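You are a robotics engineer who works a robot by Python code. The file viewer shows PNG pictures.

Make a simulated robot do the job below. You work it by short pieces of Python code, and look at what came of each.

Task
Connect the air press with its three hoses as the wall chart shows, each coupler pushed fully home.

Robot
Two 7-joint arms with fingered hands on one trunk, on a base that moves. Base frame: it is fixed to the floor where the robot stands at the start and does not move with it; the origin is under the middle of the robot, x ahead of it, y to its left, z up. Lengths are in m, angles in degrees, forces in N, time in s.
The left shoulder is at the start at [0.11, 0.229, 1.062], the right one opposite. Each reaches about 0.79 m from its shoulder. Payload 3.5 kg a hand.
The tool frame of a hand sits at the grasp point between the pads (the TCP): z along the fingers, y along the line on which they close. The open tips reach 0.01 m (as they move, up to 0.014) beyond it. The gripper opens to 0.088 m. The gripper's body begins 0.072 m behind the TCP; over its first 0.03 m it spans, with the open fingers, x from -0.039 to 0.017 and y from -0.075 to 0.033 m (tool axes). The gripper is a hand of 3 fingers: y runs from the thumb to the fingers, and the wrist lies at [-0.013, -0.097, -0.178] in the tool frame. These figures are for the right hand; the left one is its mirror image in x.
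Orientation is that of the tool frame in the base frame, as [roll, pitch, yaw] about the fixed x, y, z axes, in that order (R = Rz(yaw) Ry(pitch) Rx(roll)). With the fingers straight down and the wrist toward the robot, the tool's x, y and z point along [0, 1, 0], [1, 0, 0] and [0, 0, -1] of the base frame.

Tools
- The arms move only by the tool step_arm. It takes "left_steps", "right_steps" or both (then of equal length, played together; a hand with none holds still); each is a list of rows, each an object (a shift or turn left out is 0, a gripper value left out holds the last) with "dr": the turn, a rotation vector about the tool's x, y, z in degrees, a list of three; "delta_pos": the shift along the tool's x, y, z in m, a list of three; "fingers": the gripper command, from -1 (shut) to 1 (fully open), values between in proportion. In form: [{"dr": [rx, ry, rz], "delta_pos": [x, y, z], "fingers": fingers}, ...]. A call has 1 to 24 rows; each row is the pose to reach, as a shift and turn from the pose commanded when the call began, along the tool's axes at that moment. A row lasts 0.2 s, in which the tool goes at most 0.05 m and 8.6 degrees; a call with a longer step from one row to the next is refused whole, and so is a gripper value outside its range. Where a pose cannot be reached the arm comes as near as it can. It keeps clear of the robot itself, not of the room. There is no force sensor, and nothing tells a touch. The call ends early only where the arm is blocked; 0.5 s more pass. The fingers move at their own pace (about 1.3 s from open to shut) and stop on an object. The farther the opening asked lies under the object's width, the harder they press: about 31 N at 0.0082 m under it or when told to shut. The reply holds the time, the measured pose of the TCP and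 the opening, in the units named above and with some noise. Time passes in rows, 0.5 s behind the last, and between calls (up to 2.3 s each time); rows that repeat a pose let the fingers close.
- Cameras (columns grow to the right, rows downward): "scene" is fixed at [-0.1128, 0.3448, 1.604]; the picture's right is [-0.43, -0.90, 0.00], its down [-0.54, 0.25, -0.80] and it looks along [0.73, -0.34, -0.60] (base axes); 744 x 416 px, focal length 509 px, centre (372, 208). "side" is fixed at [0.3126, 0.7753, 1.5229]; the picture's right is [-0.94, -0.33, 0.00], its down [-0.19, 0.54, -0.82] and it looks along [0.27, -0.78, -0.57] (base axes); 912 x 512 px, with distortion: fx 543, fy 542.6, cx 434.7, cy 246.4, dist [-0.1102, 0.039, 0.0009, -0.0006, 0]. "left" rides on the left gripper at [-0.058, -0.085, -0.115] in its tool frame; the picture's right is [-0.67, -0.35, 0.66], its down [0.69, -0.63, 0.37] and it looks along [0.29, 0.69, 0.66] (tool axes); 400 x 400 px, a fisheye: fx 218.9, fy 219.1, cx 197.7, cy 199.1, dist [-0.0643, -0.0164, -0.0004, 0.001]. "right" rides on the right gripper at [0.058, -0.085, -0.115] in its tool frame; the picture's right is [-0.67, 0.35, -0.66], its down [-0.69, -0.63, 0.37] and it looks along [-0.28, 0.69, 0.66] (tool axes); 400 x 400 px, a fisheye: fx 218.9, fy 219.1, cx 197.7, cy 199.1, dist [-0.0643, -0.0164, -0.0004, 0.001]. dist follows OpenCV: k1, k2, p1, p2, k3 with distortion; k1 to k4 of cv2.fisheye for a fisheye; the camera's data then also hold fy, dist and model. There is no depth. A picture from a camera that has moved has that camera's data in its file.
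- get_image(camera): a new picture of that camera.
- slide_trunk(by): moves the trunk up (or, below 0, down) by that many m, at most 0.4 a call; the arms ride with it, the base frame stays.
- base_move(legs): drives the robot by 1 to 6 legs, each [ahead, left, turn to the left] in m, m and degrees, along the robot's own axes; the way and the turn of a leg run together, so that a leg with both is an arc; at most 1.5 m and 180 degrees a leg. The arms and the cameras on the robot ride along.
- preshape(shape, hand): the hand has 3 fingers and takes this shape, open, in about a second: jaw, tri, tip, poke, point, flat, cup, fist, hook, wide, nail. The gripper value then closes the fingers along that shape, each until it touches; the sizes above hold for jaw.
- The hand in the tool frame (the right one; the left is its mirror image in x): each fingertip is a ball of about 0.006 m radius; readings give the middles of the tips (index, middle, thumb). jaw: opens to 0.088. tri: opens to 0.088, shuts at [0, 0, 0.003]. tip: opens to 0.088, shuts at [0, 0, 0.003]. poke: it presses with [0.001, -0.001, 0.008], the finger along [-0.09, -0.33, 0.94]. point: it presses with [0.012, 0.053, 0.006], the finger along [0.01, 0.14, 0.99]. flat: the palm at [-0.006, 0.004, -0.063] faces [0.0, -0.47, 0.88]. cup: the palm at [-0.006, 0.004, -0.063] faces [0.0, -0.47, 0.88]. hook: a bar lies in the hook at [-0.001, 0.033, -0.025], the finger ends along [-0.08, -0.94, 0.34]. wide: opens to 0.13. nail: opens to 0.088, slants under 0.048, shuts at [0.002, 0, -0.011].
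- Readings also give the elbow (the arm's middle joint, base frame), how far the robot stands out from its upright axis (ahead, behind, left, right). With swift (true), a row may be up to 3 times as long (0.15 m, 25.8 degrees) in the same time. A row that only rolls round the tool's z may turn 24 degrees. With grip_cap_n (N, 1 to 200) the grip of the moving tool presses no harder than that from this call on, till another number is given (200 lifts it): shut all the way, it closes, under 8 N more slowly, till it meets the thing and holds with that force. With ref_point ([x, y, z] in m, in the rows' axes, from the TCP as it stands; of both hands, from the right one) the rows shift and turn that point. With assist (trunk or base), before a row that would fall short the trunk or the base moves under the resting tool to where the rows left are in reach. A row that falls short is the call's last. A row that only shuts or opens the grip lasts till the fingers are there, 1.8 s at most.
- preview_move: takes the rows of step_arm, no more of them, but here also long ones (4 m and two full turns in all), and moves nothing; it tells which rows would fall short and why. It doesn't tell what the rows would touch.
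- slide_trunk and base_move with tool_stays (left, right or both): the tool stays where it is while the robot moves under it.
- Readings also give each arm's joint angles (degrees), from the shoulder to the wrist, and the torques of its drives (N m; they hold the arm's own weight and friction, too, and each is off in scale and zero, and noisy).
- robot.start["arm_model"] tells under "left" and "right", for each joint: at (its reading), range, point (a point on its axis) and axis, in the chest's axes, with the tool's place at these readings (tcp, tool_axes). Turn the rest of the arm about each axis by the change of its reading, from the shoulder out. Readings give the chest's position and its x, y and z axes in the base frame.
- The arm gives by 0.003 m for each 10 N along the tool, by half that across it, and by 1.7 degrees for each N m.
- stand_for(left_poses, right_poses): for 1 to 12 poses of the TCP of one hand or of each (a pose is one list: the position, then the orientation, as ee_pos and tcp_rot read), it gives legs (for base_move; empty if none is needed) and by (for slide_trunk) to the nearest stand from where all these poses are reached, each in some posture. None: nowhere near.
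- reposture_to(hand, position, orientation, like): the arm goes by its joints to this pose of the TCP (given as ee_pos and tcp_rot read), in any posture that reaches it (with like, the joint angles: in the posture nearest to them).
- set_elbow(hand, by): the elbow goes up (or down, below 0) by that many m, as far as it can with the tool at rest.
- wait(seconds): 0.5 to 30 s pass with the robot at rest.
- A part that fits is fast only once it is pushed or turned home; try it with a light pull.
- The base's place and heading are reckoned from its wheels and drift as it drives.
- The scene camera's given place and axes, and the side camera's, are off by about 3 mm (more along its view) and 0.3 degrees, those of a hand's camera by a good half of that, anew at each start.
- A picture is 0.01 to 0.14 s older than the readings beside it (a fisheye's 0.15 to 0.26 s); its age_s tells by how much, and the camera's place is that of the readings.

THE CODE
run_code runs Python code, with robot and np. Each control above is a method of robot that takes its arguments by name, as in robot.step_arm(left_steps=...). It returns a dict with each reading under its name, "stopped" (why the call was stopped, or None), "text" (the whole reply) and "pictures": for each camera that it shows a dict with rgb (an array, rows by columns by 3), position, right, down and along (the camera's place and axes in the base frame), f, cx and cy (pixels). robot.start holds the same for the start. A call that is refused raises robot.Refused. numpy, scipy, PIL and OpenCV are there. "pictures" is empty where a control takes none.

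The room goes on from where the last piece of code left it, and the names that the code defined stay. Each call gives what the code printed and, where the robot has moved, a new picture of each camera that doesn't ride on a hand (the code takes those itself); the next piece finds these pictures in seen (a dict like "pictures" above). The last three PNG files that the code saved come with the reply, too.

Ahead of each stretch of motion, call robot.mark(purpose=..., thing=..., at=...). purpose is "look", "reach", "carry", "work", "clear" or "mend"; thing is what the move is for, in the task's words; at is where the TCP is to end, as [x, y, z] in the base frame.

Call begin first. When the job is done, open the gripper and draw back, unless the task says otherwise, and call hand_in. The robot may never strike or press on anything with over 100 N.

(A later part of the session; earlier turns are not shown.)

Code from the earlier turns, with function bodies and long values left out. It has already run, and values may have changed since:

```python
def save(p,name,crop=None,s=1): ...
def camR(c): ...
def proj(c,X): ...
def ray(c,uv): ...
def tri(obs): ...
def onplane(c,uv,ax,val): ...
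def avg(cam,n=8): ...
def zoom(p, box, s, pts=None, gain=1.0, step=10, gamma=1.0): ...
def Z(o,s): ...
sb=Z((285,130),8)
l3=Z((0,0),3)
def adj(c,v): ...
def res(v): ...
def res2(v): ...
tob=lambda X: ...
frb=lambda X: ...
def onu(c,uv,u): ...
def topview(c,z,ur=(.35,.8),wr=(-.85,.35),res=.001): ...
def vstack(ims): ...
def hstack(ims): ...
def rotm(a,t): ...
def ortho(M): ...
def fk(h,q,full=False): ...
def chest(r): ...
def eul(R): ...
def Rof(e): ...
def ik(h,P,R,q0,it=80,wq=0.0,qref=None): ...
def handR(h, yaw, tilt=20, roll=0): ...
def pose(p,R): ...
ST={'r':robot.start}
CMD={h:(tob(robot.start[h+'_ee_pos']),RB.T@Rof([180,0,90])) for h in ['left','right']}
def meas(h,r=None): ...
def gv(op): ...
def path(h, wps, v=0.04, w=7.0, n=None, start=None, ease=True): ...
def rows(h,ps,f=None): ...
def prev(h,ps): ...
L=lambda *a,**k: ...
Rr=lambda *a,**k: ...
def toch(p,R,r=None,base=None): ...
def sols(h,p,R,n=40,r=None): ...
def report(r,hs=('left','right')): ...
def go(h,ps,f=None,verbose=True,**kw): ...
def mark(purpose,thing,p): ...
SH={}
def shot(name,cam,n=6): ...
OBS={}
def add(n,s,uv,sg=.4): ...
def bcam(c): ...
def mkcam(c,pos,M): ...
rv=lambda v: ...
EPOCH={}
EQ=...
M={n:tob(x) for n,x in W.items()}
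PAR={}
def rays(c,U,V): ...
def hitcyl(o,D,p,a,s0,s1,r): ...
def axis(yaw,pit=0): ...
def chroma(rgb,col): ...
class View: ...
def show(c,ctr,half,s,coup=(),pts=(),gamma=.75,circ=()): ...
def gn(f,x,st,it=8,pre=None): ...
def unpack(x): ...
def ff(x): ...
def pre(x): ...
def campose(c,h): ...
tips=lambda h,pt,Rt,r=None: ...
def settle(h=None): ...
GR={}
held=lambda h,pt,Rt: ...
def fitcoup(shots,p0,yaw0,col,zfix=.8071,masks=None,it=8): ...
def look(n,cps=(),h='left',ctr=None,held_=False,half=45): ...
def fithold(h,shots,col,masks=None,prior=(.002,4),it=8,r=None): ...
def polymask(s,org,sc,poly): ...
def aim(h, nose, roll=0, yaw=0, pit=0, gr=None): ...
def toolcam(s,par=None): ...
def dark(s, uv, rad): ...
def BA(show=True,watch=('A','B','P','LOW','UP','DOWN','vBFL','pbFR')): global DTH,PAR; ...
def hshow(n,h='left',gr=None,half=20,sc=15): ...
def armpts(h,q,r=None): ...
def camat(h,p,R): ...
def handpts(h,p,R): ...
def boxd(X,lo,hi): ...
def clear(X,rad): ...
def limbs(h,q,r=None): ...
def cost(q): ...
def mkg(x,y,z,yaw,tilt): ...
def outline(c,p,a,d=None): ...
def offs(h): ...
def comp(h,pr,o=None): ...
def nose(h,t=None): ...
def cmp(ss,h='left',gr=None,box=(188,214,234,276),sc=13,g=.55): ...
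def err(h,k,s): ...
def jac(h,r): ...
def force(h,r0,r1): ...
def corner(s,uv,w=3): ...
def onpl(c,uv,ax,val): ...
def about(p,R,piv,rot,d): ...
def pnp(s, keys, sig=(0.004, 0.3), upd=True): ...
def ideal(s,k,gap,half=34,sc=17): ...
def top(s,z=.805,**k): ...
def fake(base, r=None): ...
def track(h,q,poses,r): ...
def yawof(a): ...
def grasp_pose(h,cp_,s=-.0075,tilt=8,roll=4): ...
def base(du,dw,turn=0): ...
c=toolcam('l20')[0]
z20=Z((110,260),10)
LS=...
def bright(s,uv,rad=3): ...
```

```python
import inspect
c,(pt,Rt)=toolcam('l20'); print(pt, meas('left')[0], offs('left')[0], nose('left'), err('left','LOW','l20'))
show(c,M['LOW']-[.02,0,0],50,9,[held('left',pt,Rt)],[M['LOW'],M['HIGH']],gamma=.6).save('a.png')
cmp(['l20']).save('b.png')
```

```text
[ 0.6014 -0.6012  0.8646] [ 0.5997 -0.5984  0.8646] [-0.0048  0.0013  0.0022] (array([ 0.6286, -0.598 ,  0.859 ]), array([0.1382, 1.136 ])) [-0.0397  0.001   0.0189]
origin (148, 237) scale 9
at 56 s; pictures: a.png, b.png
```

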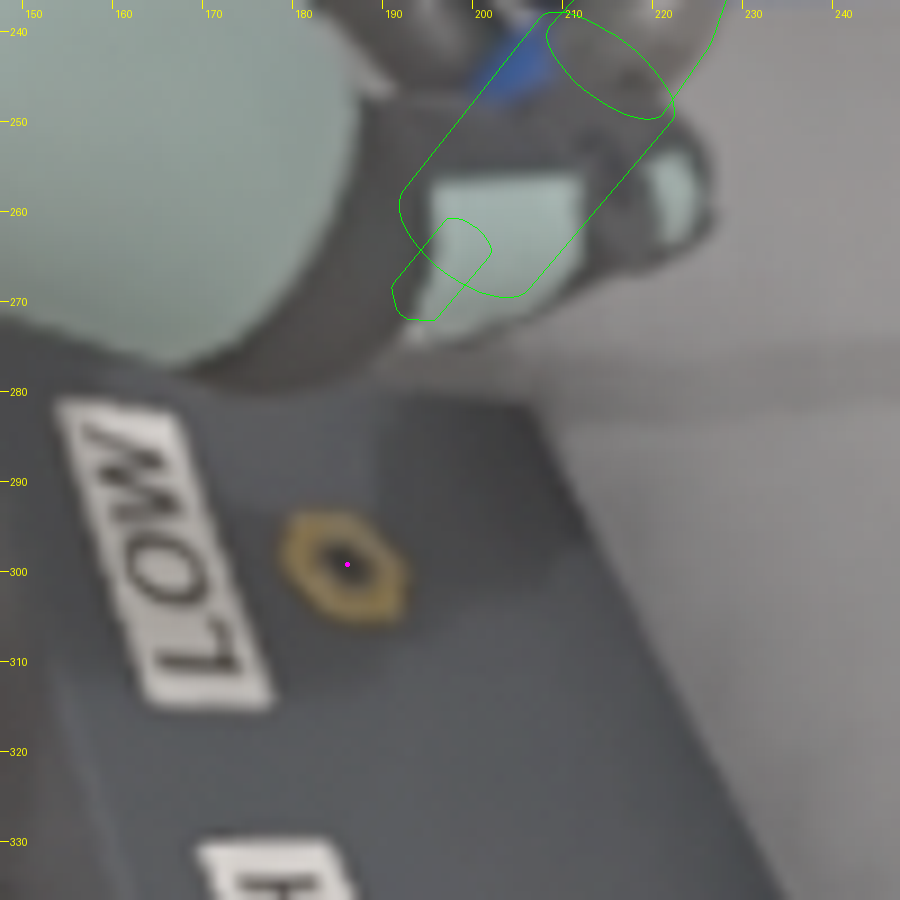

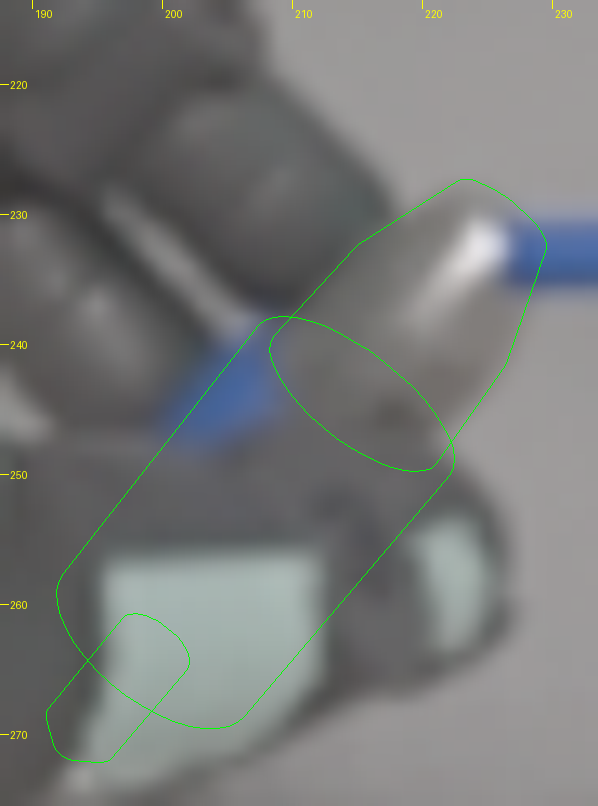

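```python
CUR={'e':1}
def ep(p,R=None,e=None,inv=False):
    e=CUR['e'] if e is None else e
    v=PAR.get('ep%d'%e,np.zeros(6)) if e else np.zeros(6); Q_=rv(v[3:]); p=np.array(p,float)
    if inv: return (Q_.T@(p-v[:3]),None if R is None else Q_.T@R)
    return (Q_@p+v[:3],None if R is None else Q_@R)
def tmeas(h,r=None,e=None): return ep(*meas(h,r),e=e)
def shot(name,cam,n=6):
    p=avg(cam,n); p['r']=ST['r']; p['cam']=cam; p['cmd']=dict(CMD); p['ep']=CUR['e']; SH[name]=p
    if cam in('left','right'): EPOCH[name]=CUR['e']
    return p
pt,Rt=tmeas('left')
ims=[show(toolcam(s)[0],pt+[.01,0,-.008],18,18,[held('left',pt,Rt)],list(tips('left',pt,Rt)),gamma=.6) for s in('s20','c20')]
hstack(ims).save('a.png')
ims=[show(toolcam(s)[0],pt+[.01,0,-.008],18,18,gamma=.6) for s in('s20','c20')]
hstack(ims).save('b.png')
c=toolcam('r20')[0]
show(c,pt+[.01,0,-.008],30,14,[held('left',pt,Rt)],list(tips('left',pt,Rt)),gamma=.6).save('c.png')
```

```text
origin (387, 171) scale 18
origin (448, 164) scale 18
origin (387, 171) scale 18
origin (448, 164) scale 18
origin (126, 211) scale 14
at 56 s; pictures: a.png, b.png, c.png
```

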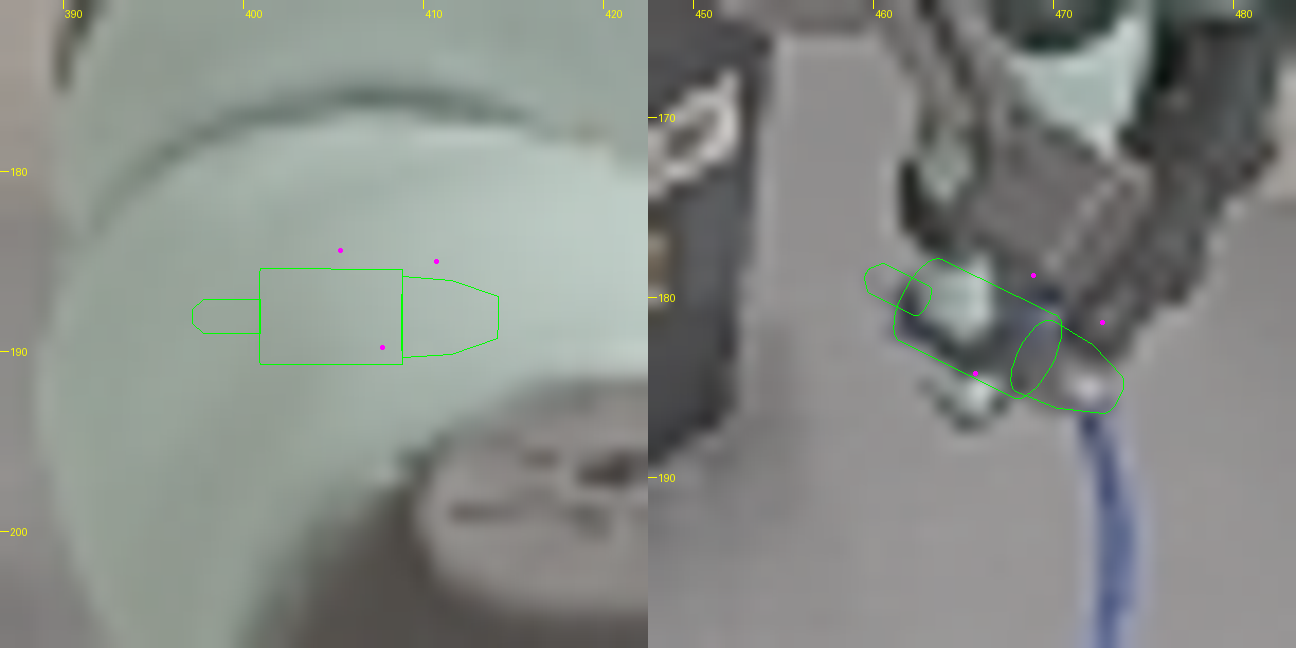

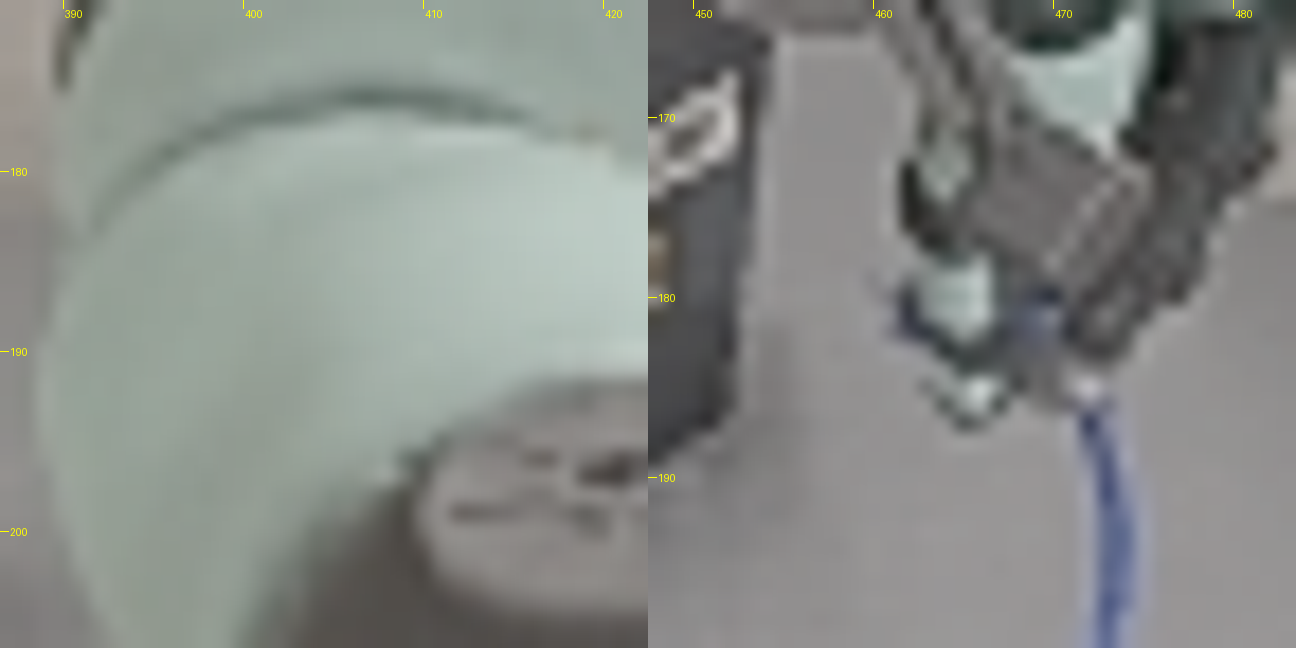

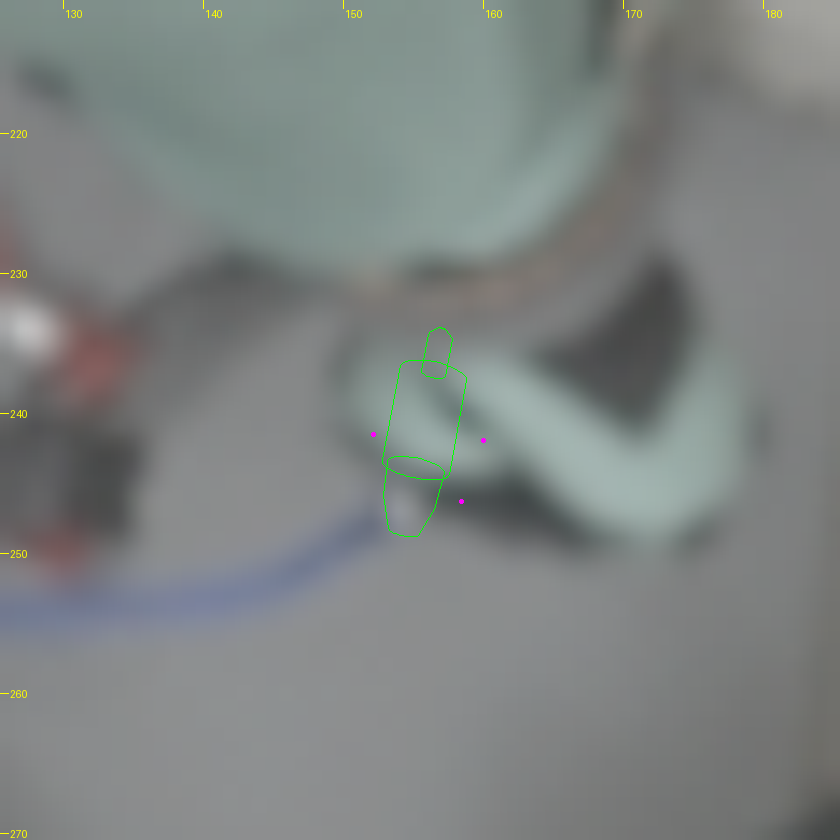

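```python
GR['left']=mkg(8.3,-2.0,7.7,-6.5,8)
def tgt(h,k,gap,roll,d=(0,0,0),o=None,yaw=0,pit=0):
    p,R=aim(h,M[k]+np.array([-gap,0,0])+np.array(d),roll,yaw,pit); return comp(h,ep(p,R,inv=True),o)
O=offs('left')
a1=tgt('left','LOW',.014,-6,(0,0,.003),O); a2=tgt('left','LOW',.003,-6,o=O)
ps=path('left',[a1,a2],v=.014); print(len(ps))
r=go('left',ps); R0=settle(); report(R0,['left'])
shot('l21','left'); shot('c21','scene'); shot('s21','side')
pnp('l21',['HIGH','lH1','lH2','lH3','lH4'])
print('err',err('left','LOW','l21')*1000, 'by reading',(nose('left',tmeas('left'))[0]-M['LOW'])*1000, nose('left',tmeas('left'))[1])
cmp(['l20','l21']).save('a.png')
c,(pt,Rt)=toolcam('l21')
show(c,M['LOW']+[-.01,.015,0],55,8,[held('left',pt,Rt)],[M[k] for k in ['LOW','HIGH','lH1','lH2','lH3','lH4','lL1','lL2','lL3','lL4']],gamma=.6,circ=[(M['LOW'],.007)]).save('b.png')
hstack([show(toolcam('c21')[0],M['LOW']-[.012,0,0],18,18,cc,gamma=.6,circ=ci) for cc,ci in(([held('left',pt,Rt)],[(M['LOW'],.007)]),([],[]))]).save('c.png')
```

```text
5
left t 57.4 tcp [ 0.6379 -0.6004  0.8459] err mm [-3.2  0.2  1.5] rot err [ 0.2 -0.  -0.2] open 0.0058 
  q [97.4, 19.1, -63.3, 58.9, 100.5, -60.0, -6.7] elbow [ 0.549 -0.21   1.008] tq [14.9, 2.92, 5.44, 0.74, -0.04, 0.56, -0.03] 
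  tips [[-0.0049, 0.0091, 0.0025], [0.0089, 0.0097, 0.0038], [0.0001, -0.012, 0.004]]
left t 58.0 tcp [ 0.638  -0.6004  0.8457] err mm [-3.1  0.2  1.3] rot err [ 0.2 -0.1 -0.2] open 0.0058 
  q [97.4, 19.1, -63.4, 59.0, 100.4, -59.9, -6.6] elbow [ 0.549 -0.21   1.008] tq [14.78, 4.01, 5.36, 1.04, 0.05, 0.49, 0.01] 
  tips [[-0.0049, 0.0091, 0.0025], [0.0089, 0.0097, 0.0038], [0.0001, -0.012, 0.004]]
pnp l21 [-0.6 -0.6  0.8] [ 0.02  0.02 -0.  ] cost 3.0
err [-1.981  -1.8163 -0.159 ] by reading [-1.3469 -1.182  -0.9018] [-0.168   0.0656]
origin (152, 226) scale 8
origin (433, 162) scale 18
origin (433, 162) scale 18
at 58 s; pictures: scene, side, a.png, b.png, c.png
```

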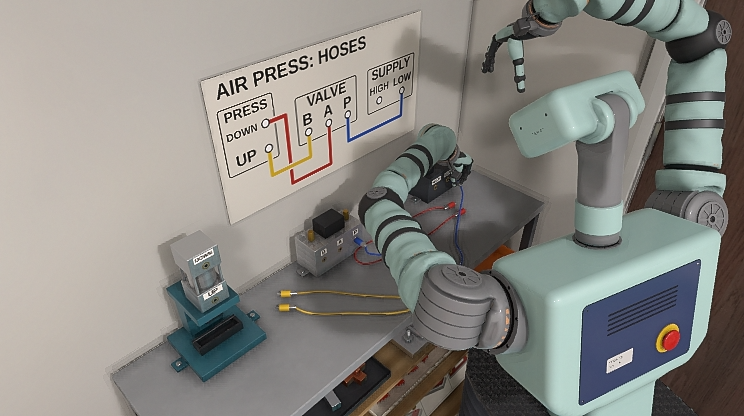

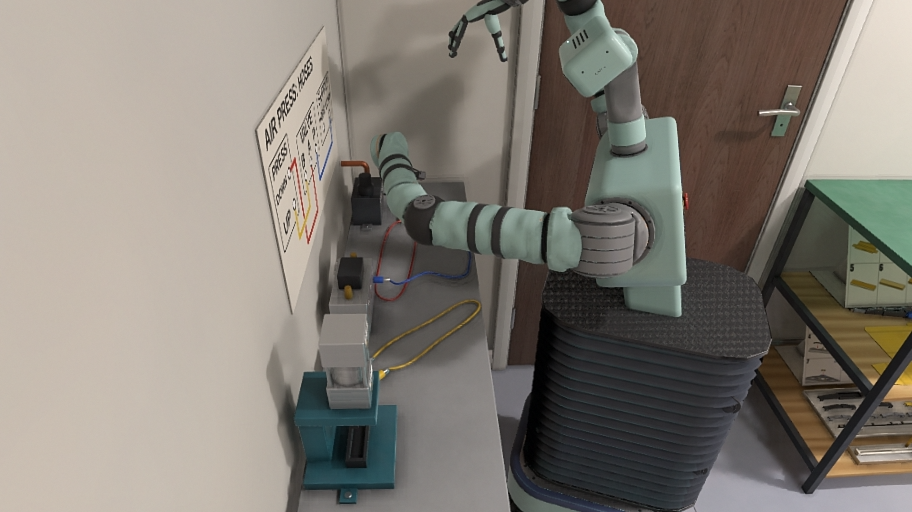

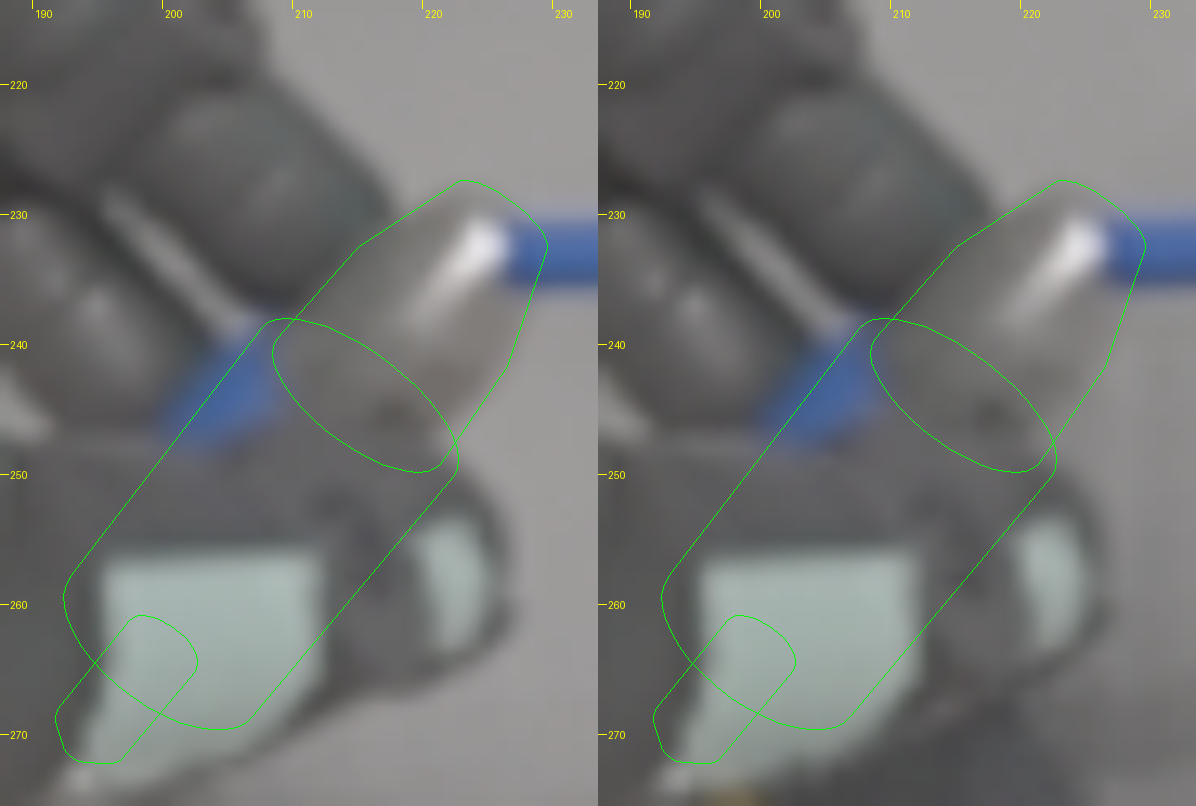

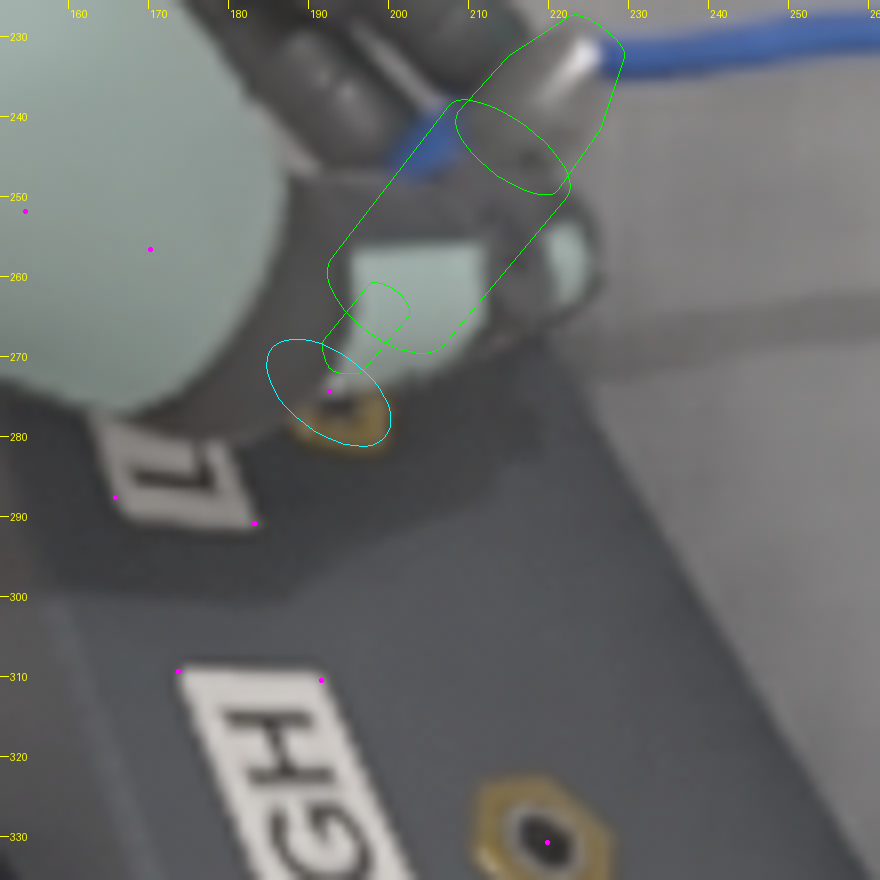

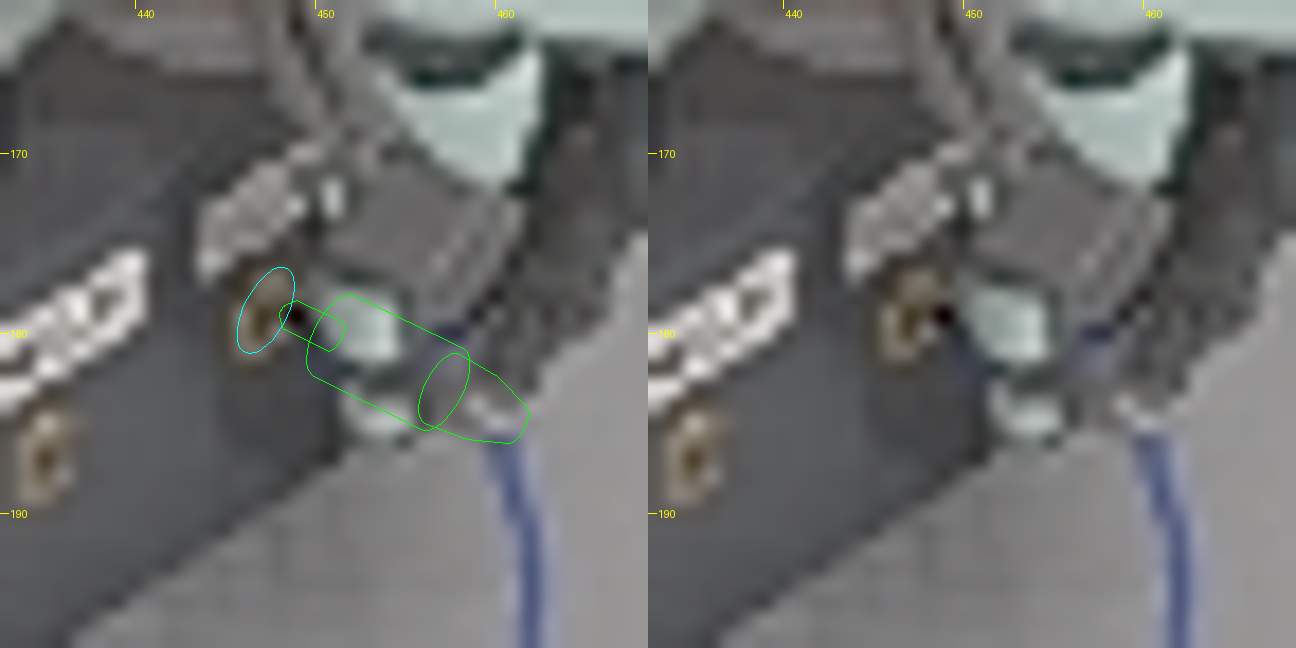

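```python
vstack([hstack([zoom(SH[s],(178,246,218,290),10,gamma=.55) for s in ss]) for ss in(('l9','l12','l13'),('l16','l20','l21'))]).save('a.png')
for s in ('l9','l12','l13','l16','l20','l21'): print(s,SH[s]['r']['left_opening'],SH[s]['r']['left_fingertips'])
c,(pt,Rt)=toolcam('l21')
print(proj(c,M['LOW']),proj(c,M['HIGH']),dark('l21',proj(c,M['HIGH'])[0],5))
for d in np.eye(3): print(proj(c,M['LOW']+d*.001)-proj(c,M['LOW']), proj(toolcam('c21')[0],M['LOW']+d*.001)-proj(toolcam('c21')[0],M['LOW']))
zoom(SH['l21'],(180,262,210,288),28,gamma=.5).save('b.png')
```

```text
l9 0.0072 [[-0.0045, 0.0102, 0.0041], [0.0088, 0.0088, 0.0029], [-0.0004, -0.0113, 0.0027]]
l12 0.0071 [[-0.0066, 0.011, 0.004], [0.0089, 0.0074, 0.0034], [-0.0026, -0.0091, 0.0027]]
l13 0.0066 [[-0.0056, 0.0105, 0.0043], [0.0101, 0.0077, 0.0027], [-0.0047, -0.0085, 0.0014]]
l16 0.0265 [[-0.0049, 0.0185, 0.0043], [0.0093, 0.0187, 0.0031], [-0.0003, -0.0185, 0.0024]]
l20 0.0058 [[-0.0049, 0.0091, 0.0025], [0.0089, 0.0097, 0.0038], [0.0001, -0.012, 0.004]]
l21 0.0058 [[-0.0049, 0.0091, 0.0025], [0.0089, 0.0097, 0.0038], [0.0001, -0.012, 0.004]]
[[193.2029 274.9877]] [[220.4185 331.3031]] [220.2554 331.3403]
[[-0.672   0.8051]] [[-0.2955 -0.1427]]
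[[0.433  0.9487]] [[-0.2258  0.1469]]
[[-1.0261 -0.1419]] [[ 0.0331 -0.3082]]
at 58 s; pictures: a.png, b.png
```

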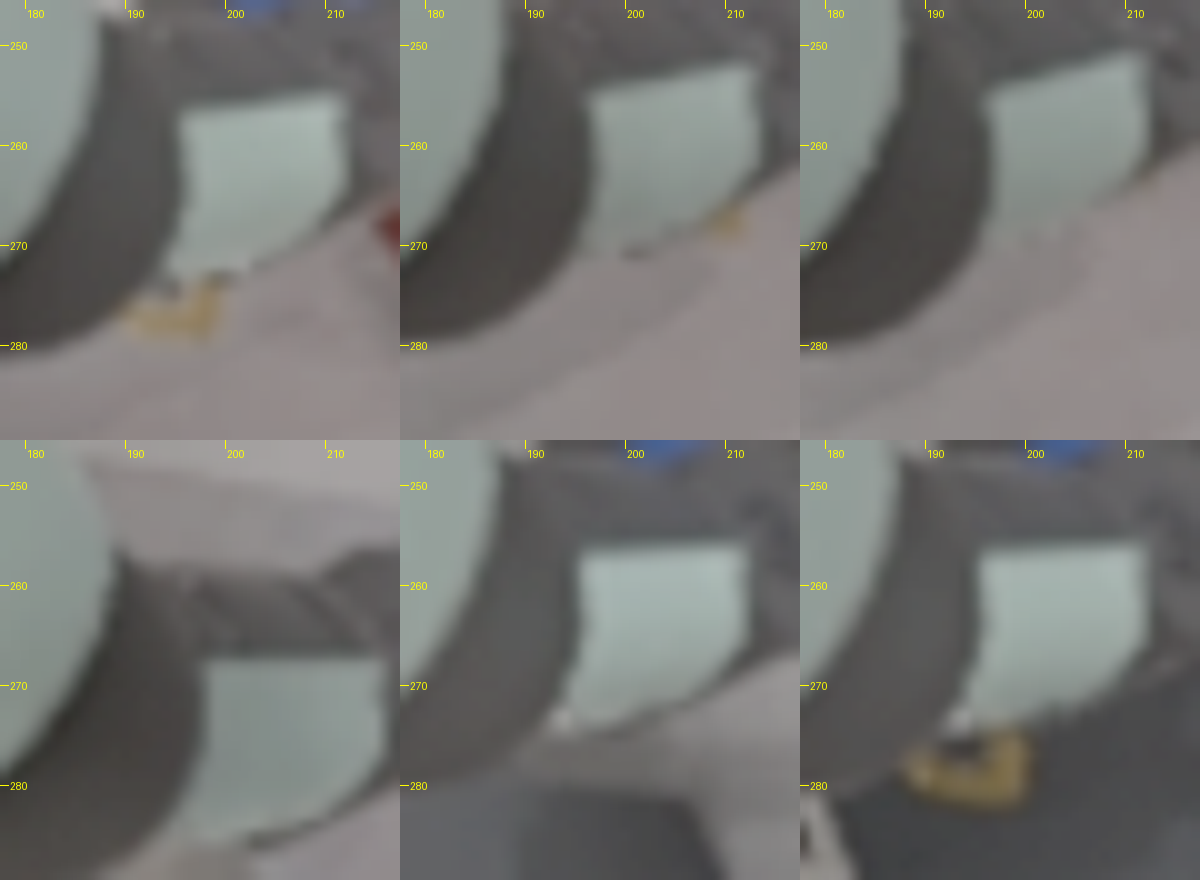

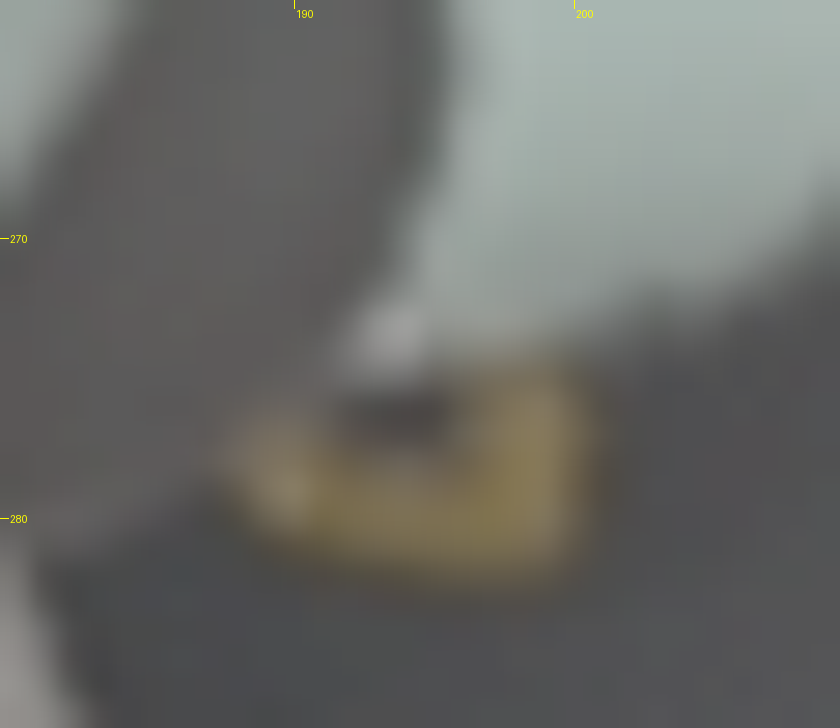

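```python
p0,Rc=CMD['left']; P0=p0.copy()
mark('work','blue hose coupler into supply LOW',meas('left')[0]+[.011,0,0])
ps=[(p0+[0,.0011,-.001],Rc),(p0+[.0015,.0012,-.0011],Rc),(p0+[.0035,.0013,-.0013],Rc),(p0+[.0055,.0015,-.0017],Rc),(p0+[.007,.0017,-.002],Rc)]
r=go('left',ps); R1=settle(); print((meas('left',R1)[0]-meas('left',R0)[0])*1000); force('left',R0,R1)
shot('l22','left'); shot('c22','scene')
pnp('l22',['HIGH','lH1','lH2','lH3','lH4'])
print('err',err('left','LOW','l22')*1000, 'by reading',(nose('left',tmeas('left'))[0]-M['LOW'])*1000, nose('left',tmeas('left'))[1])
cmp(['l21','l22'],box=(184,220,234,286),sc=12).save('a.png')
c,(pt,Rt)=toolcam('l22')
hstack([show(toolcam(s)[0],M['LOW']-[.012,0,0],18,18,gamma=.6) for s in('c21','c22')]).save('c.png')
```

```text
left t 59.3 tcp [ 0.642  -0.5989  0.8443] err mm [-6.1  0.1  1.9] rot err [ 0.1 -0.  -0.2] open 0.0093 
  q [97.0, 18.9, -62.8, 57.5, 101.1, -60.1, -8.4] elbow [ 0.549 -0.211  1.004] tq [15.06, 4.96, 5.51, -0.79, -0.59, 0.3, -0.17] 
  tips [[-0.0055, 0.0097, 0.0031], [0.0089, 0.0097, 0.0038], [-0.001, -0.0108, 0.0014]]
[ 4.1121  1.5461 -1.4   ]
dtau [ 0.22  1.19 -0.04 -1.46 -0.72 -0.11 -0.12] force at tcp [-3.9  0.5  0.7] resid [ 0.42 -0.76  0.11 -0.05 -0.05 -0.03  0.  ] wrench [-5.27  4.36  0.36 -0.72 -0.19  0.11]
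pnp l22 [ 0.4 -0.3  0.6] [ 0.04  0.01 -0.  ] cost 4.2
err [ 3.128  -0.0076 -1.7129] by reading [ 2.7485  0.3591 -2.3567] [-0.1828 -0.0438]
origin (433, 162) scale 18
origin (433, 162) scale 18
at 60 s; pictures: scene, side, a.png, c.png
```

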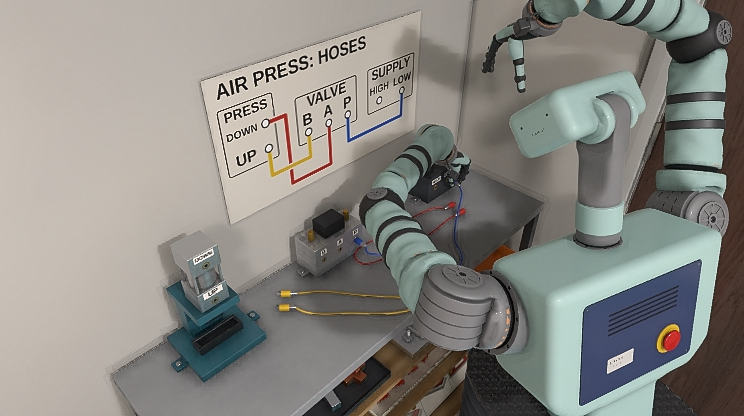

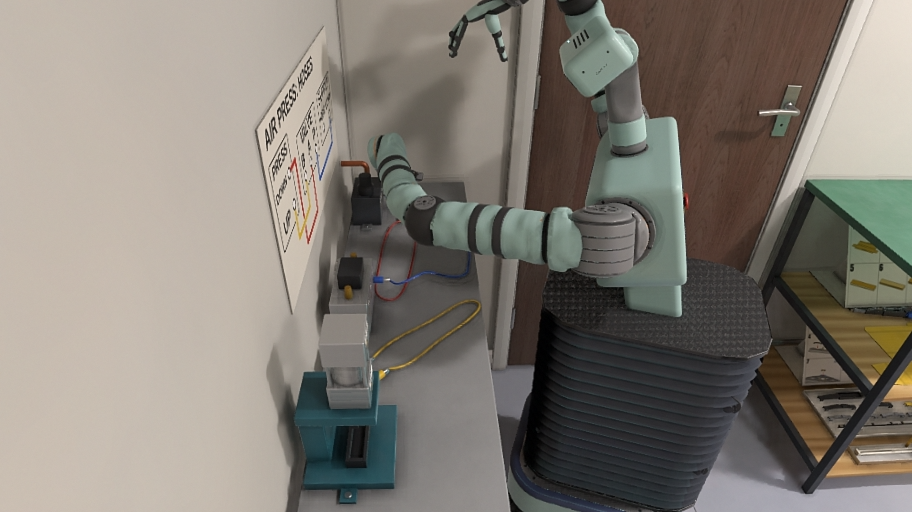

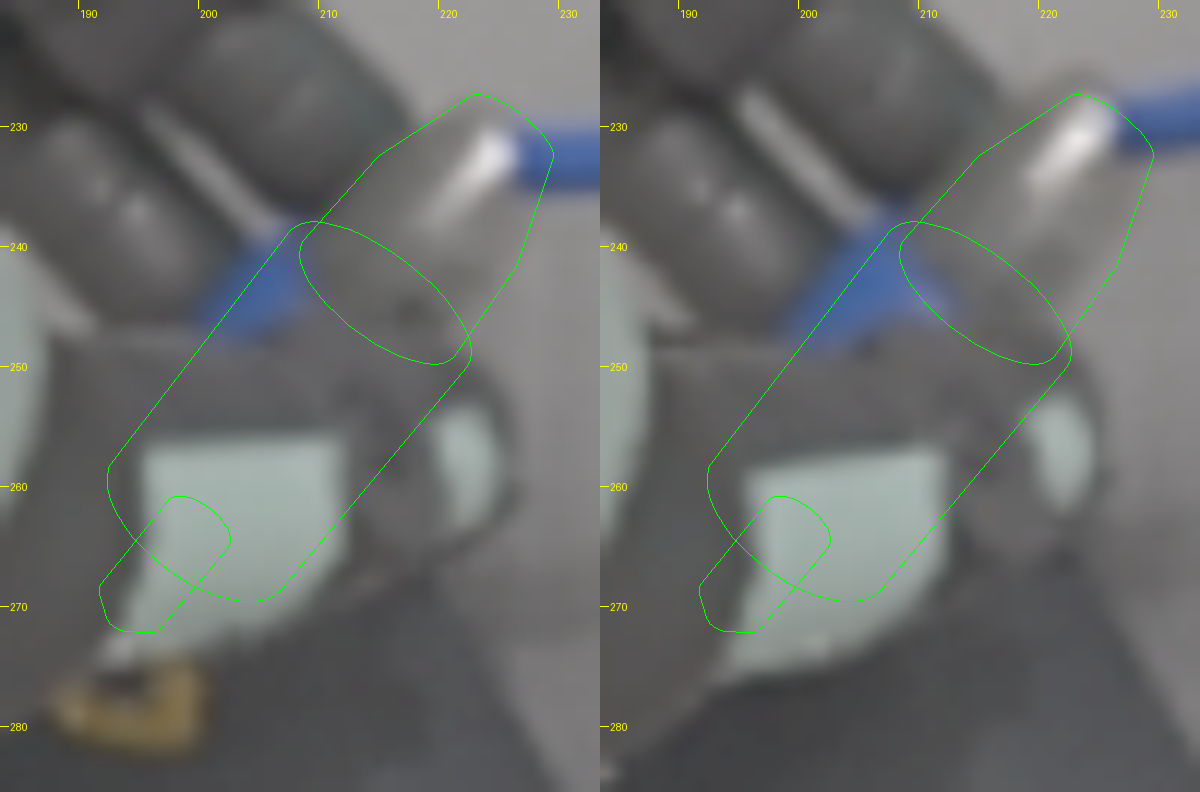

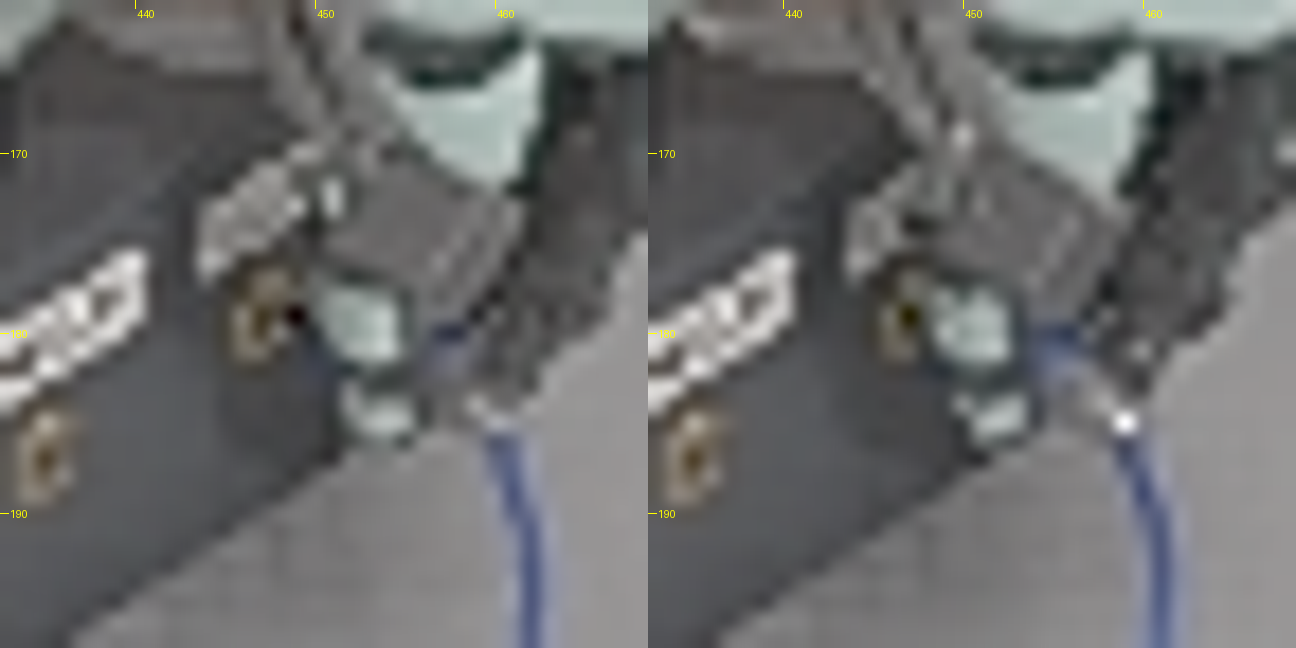

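```python
p0,Rc=CMD['left']
ps=[(p0+np.array([.010,.0005,-.0012])*k,Rc) for k in(.1,.3,.55,.8,1)]
r=go('left',ps,-1,grip_cap_n=12); R2=settle(); print((meas('left',R2)[0]-meas('left',R0)[0])*1000); force('left',R0,R2)
shot('l23','left'); shot('c23','scene')
pnp('l23',['HIGH','lH1','lH2','lH3','lH4'])
print('err',err('left','LOW','l23')*1000, 'by reading',(nose('left',tmeas('left'))[0]-M['LOW'])*1000, nose('left',tmeas('left'))[1])
cmp(['l22','l23'],box=(184,220,234,286),sc=12).save('a.png')
hstack([ideal('l23','LOW',0.001,34,10),ideal('c23','LOW',0.001,18,18)]).save('b.png')
hstack([show(toolcam(s)[0],M['LOW']-[.012,0,0],18,18,gamma=.6) for s in('c22','c23')]).save('c.png')
```

```text
left t 61.2 tcp [ 0.6508 -0.5997  0.8455] err mm [-7.4 -1.3  4.3] rot err [ 0.1  0.1 -0.3] open 0.0081 
  q [97.1, 17.9, -61.7, 54.1, 102.6, -60.7, -11.7] elbow [ 0.548 -0.217  1.002] tq [13.33, 7.92, 3.69, -2.84, -1.74, -0.12, -0.34] 
  tips [[-0.0053, 0.0104, 0.0039], [0.009, 0.0079, 0.0035], [-0.0034, -0.0107, 0.0024]]
[13.6394  1.58    0.4   ]
dtau [-1.89  3.94 -1.89 -3.08 -1.52 -0.68 -0.3 ] force at tcp [-7.7 -0.9  4.5] resid [ 0.6  -0.17 -0.31  0.16 -0.05 -0.01 -0.04] wrench [-7.44  0.02  4.32 -0.18  0.11 -0.04]
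pnp l23 [-0.8 -0.2 -0.4] [0.01 0.01 0.01] cost 3.3
err [11.5041  0.1114 -1.0081] by reading [12.2757  0.3703 -0.5553] [-0.2828 -0.0438]
origin (179, 211) scale 10
origin (434, 163) scale 18
origin (433, 162) scale 18
origin (433, 162) scale 18
at 62 s; pictures: scene, side, a.png, b.png, c.png
```

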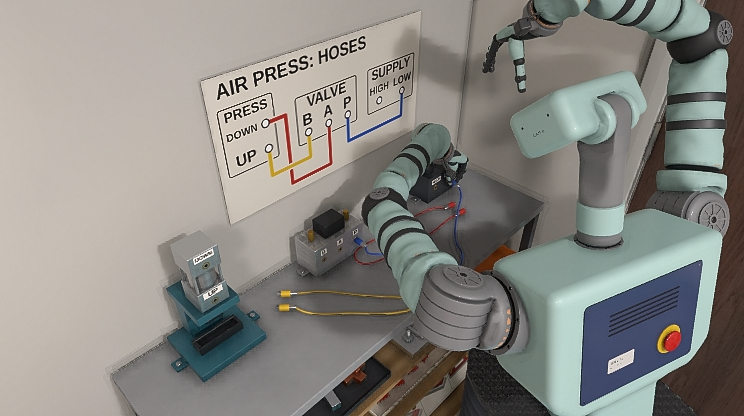

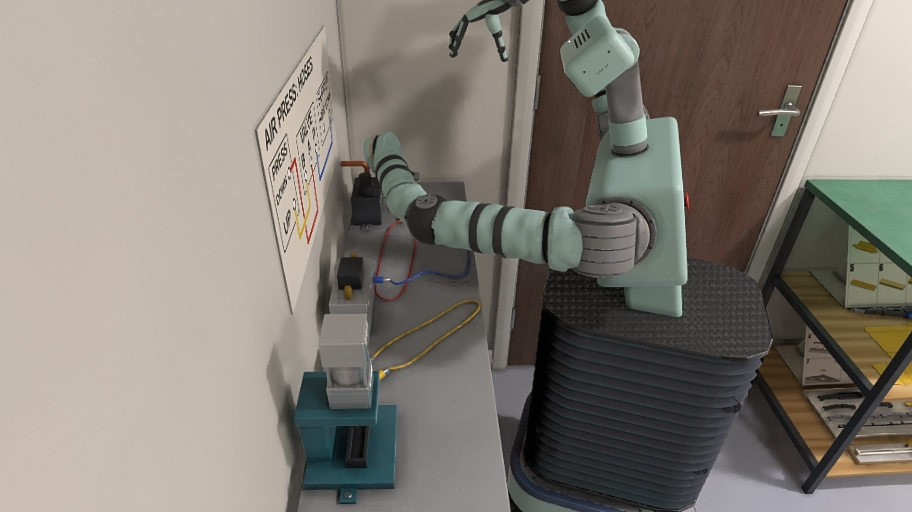

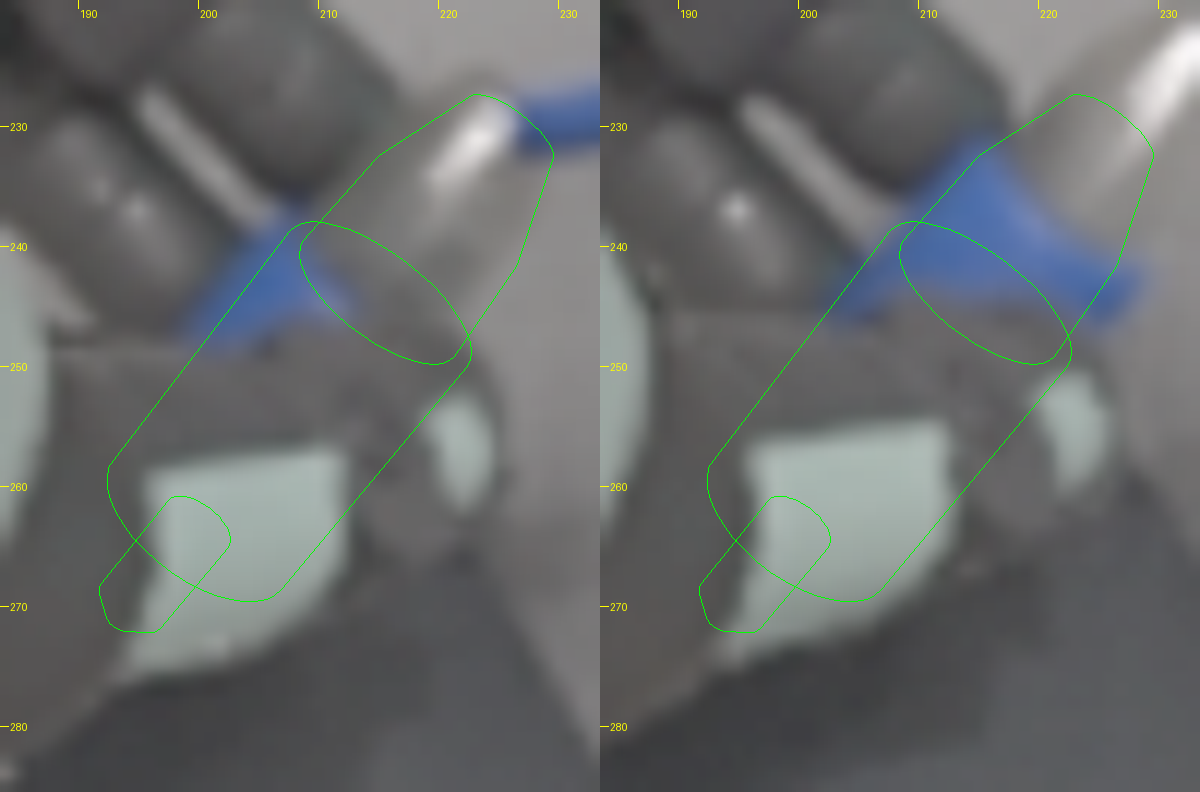

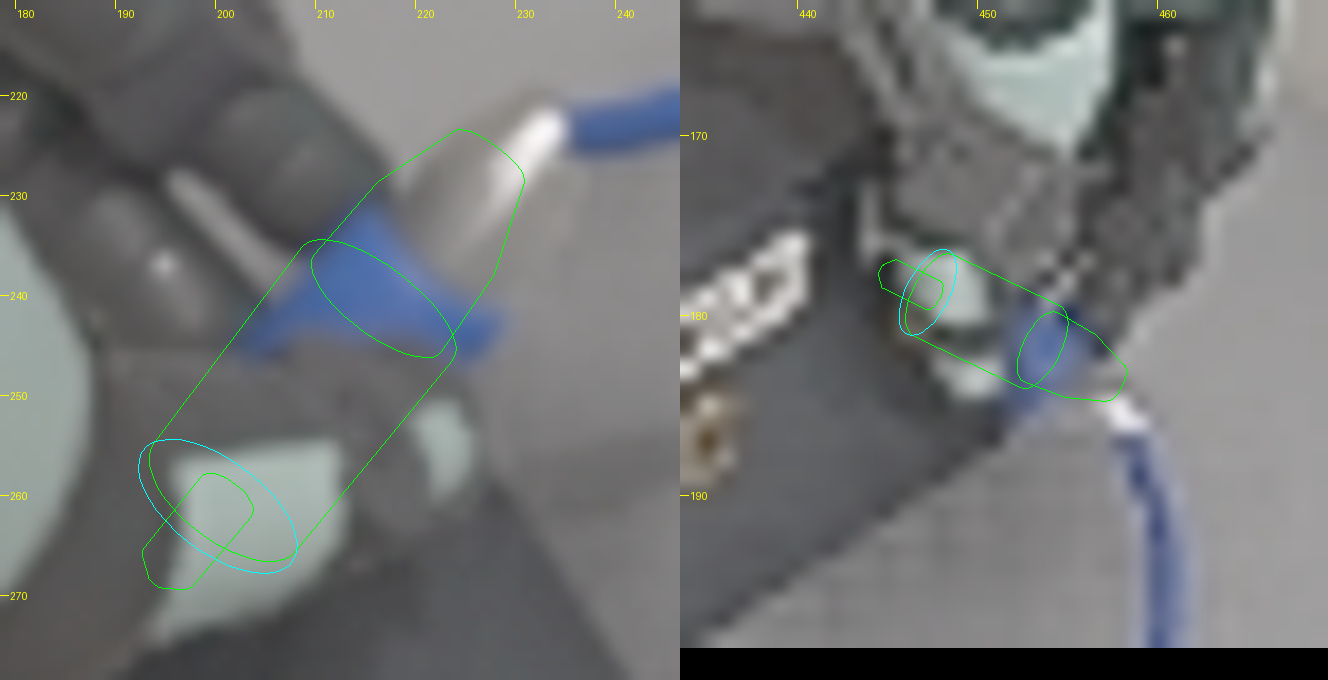

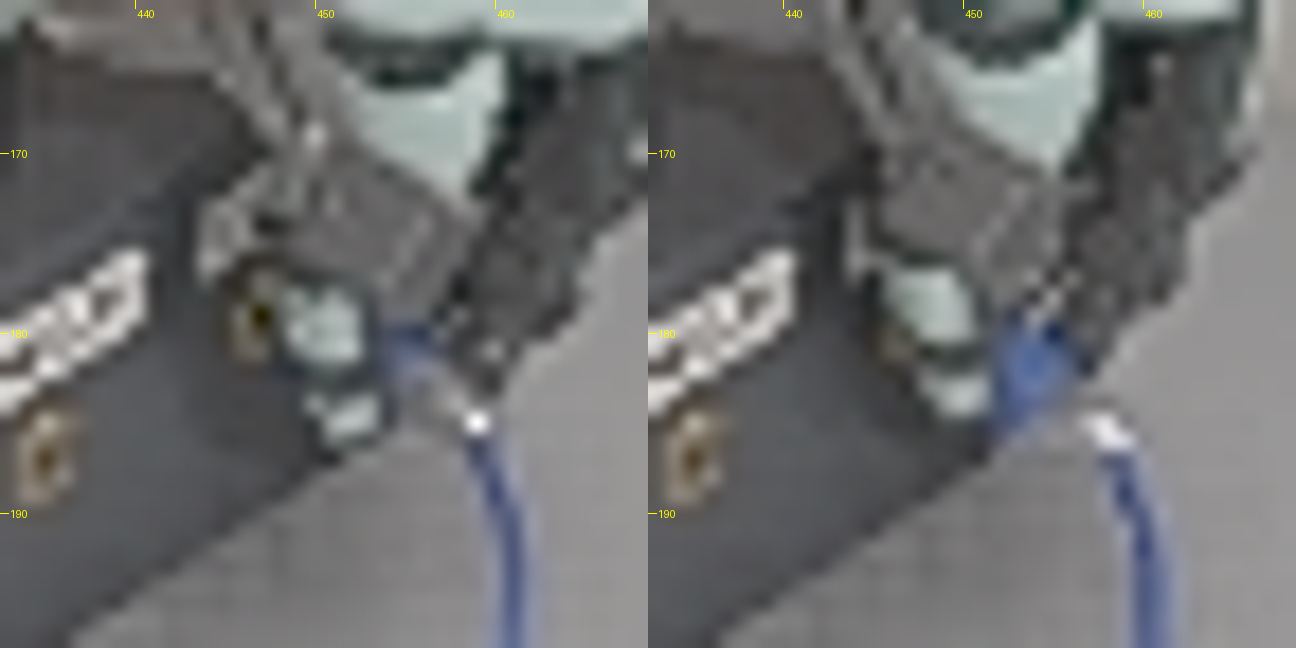

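```python
p0,Rc=CMD['left']
mark('mend','blue hose coupler: shift the slipped grip back',meas('left')[0]+[-.01,0,-.003])
ps=[(p0+np.array([-.006,0,0])*k,Rc) for k in(.35,.7,1)]
r=go('left',ps,-1,grip_cap_n=7); R3=settle(); print((meas('left',R3)[0]-meas('left',R0)[0])*1000); force('left',R0,R3)
shot('l24','left'); shot('c24','scene')
pnp('l24',['HIGH','lH1','lH2','lH3','lH4'])
hstack([ideal('l23','LOW',0.005,30,10),ideal('l24','LOW',0.005,30,10)]).save('b.png')
hstack([show(toolcam(s)[0],M['LOW']-[.012,0,0],18,18,gamma=.6) for s in('c23','c24')]).save('c.png')
```

```text
left t 62.9 tcp [ 0.6491 -0.5977  0.8454] err mm [-3.1  0.8  4.2] rot err [ 0.2 -0.  -0.1] open 0.0079 
  q [97.0, 18.7, -62.2, 56.4, 101.4, -60.3, -9.6] elbow [ 0.55  -0.213  1.002] tq [12.77, 2.96, 3.62, 0.29, -0.01, -0.24, -0.05] 
  tips [[-0.0053, 0.0104, 0.0039], [0.0085, 0.0091, 0.0028], [0.0004, -0.0102, 0.0018]]
[11.0556  2.6635 -0.3   ]
dtau [-2.14 -0.68 -1.7  -0.46 -0.07 -0.61 -0.02] force at tcp [ 0.4 -1.2  4.3] resid [ 0.44 -0.41 -0.06 -0.07  0.01 -0.01 -0.01] wrench [-0.94  1.79  4.05 -0.54 -0.24  0.17]
pnp l24 [-0.8 -0.3 -0.2] [0.03 0.01 0.01] cost 2.6
origin (186, 211) scale 10
origin (183, 212) scale 10
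origin (433, 162) scale 18
origin (433, 162) scale 18
at 63 s; pictures: scene, side, b.png, c.png
```

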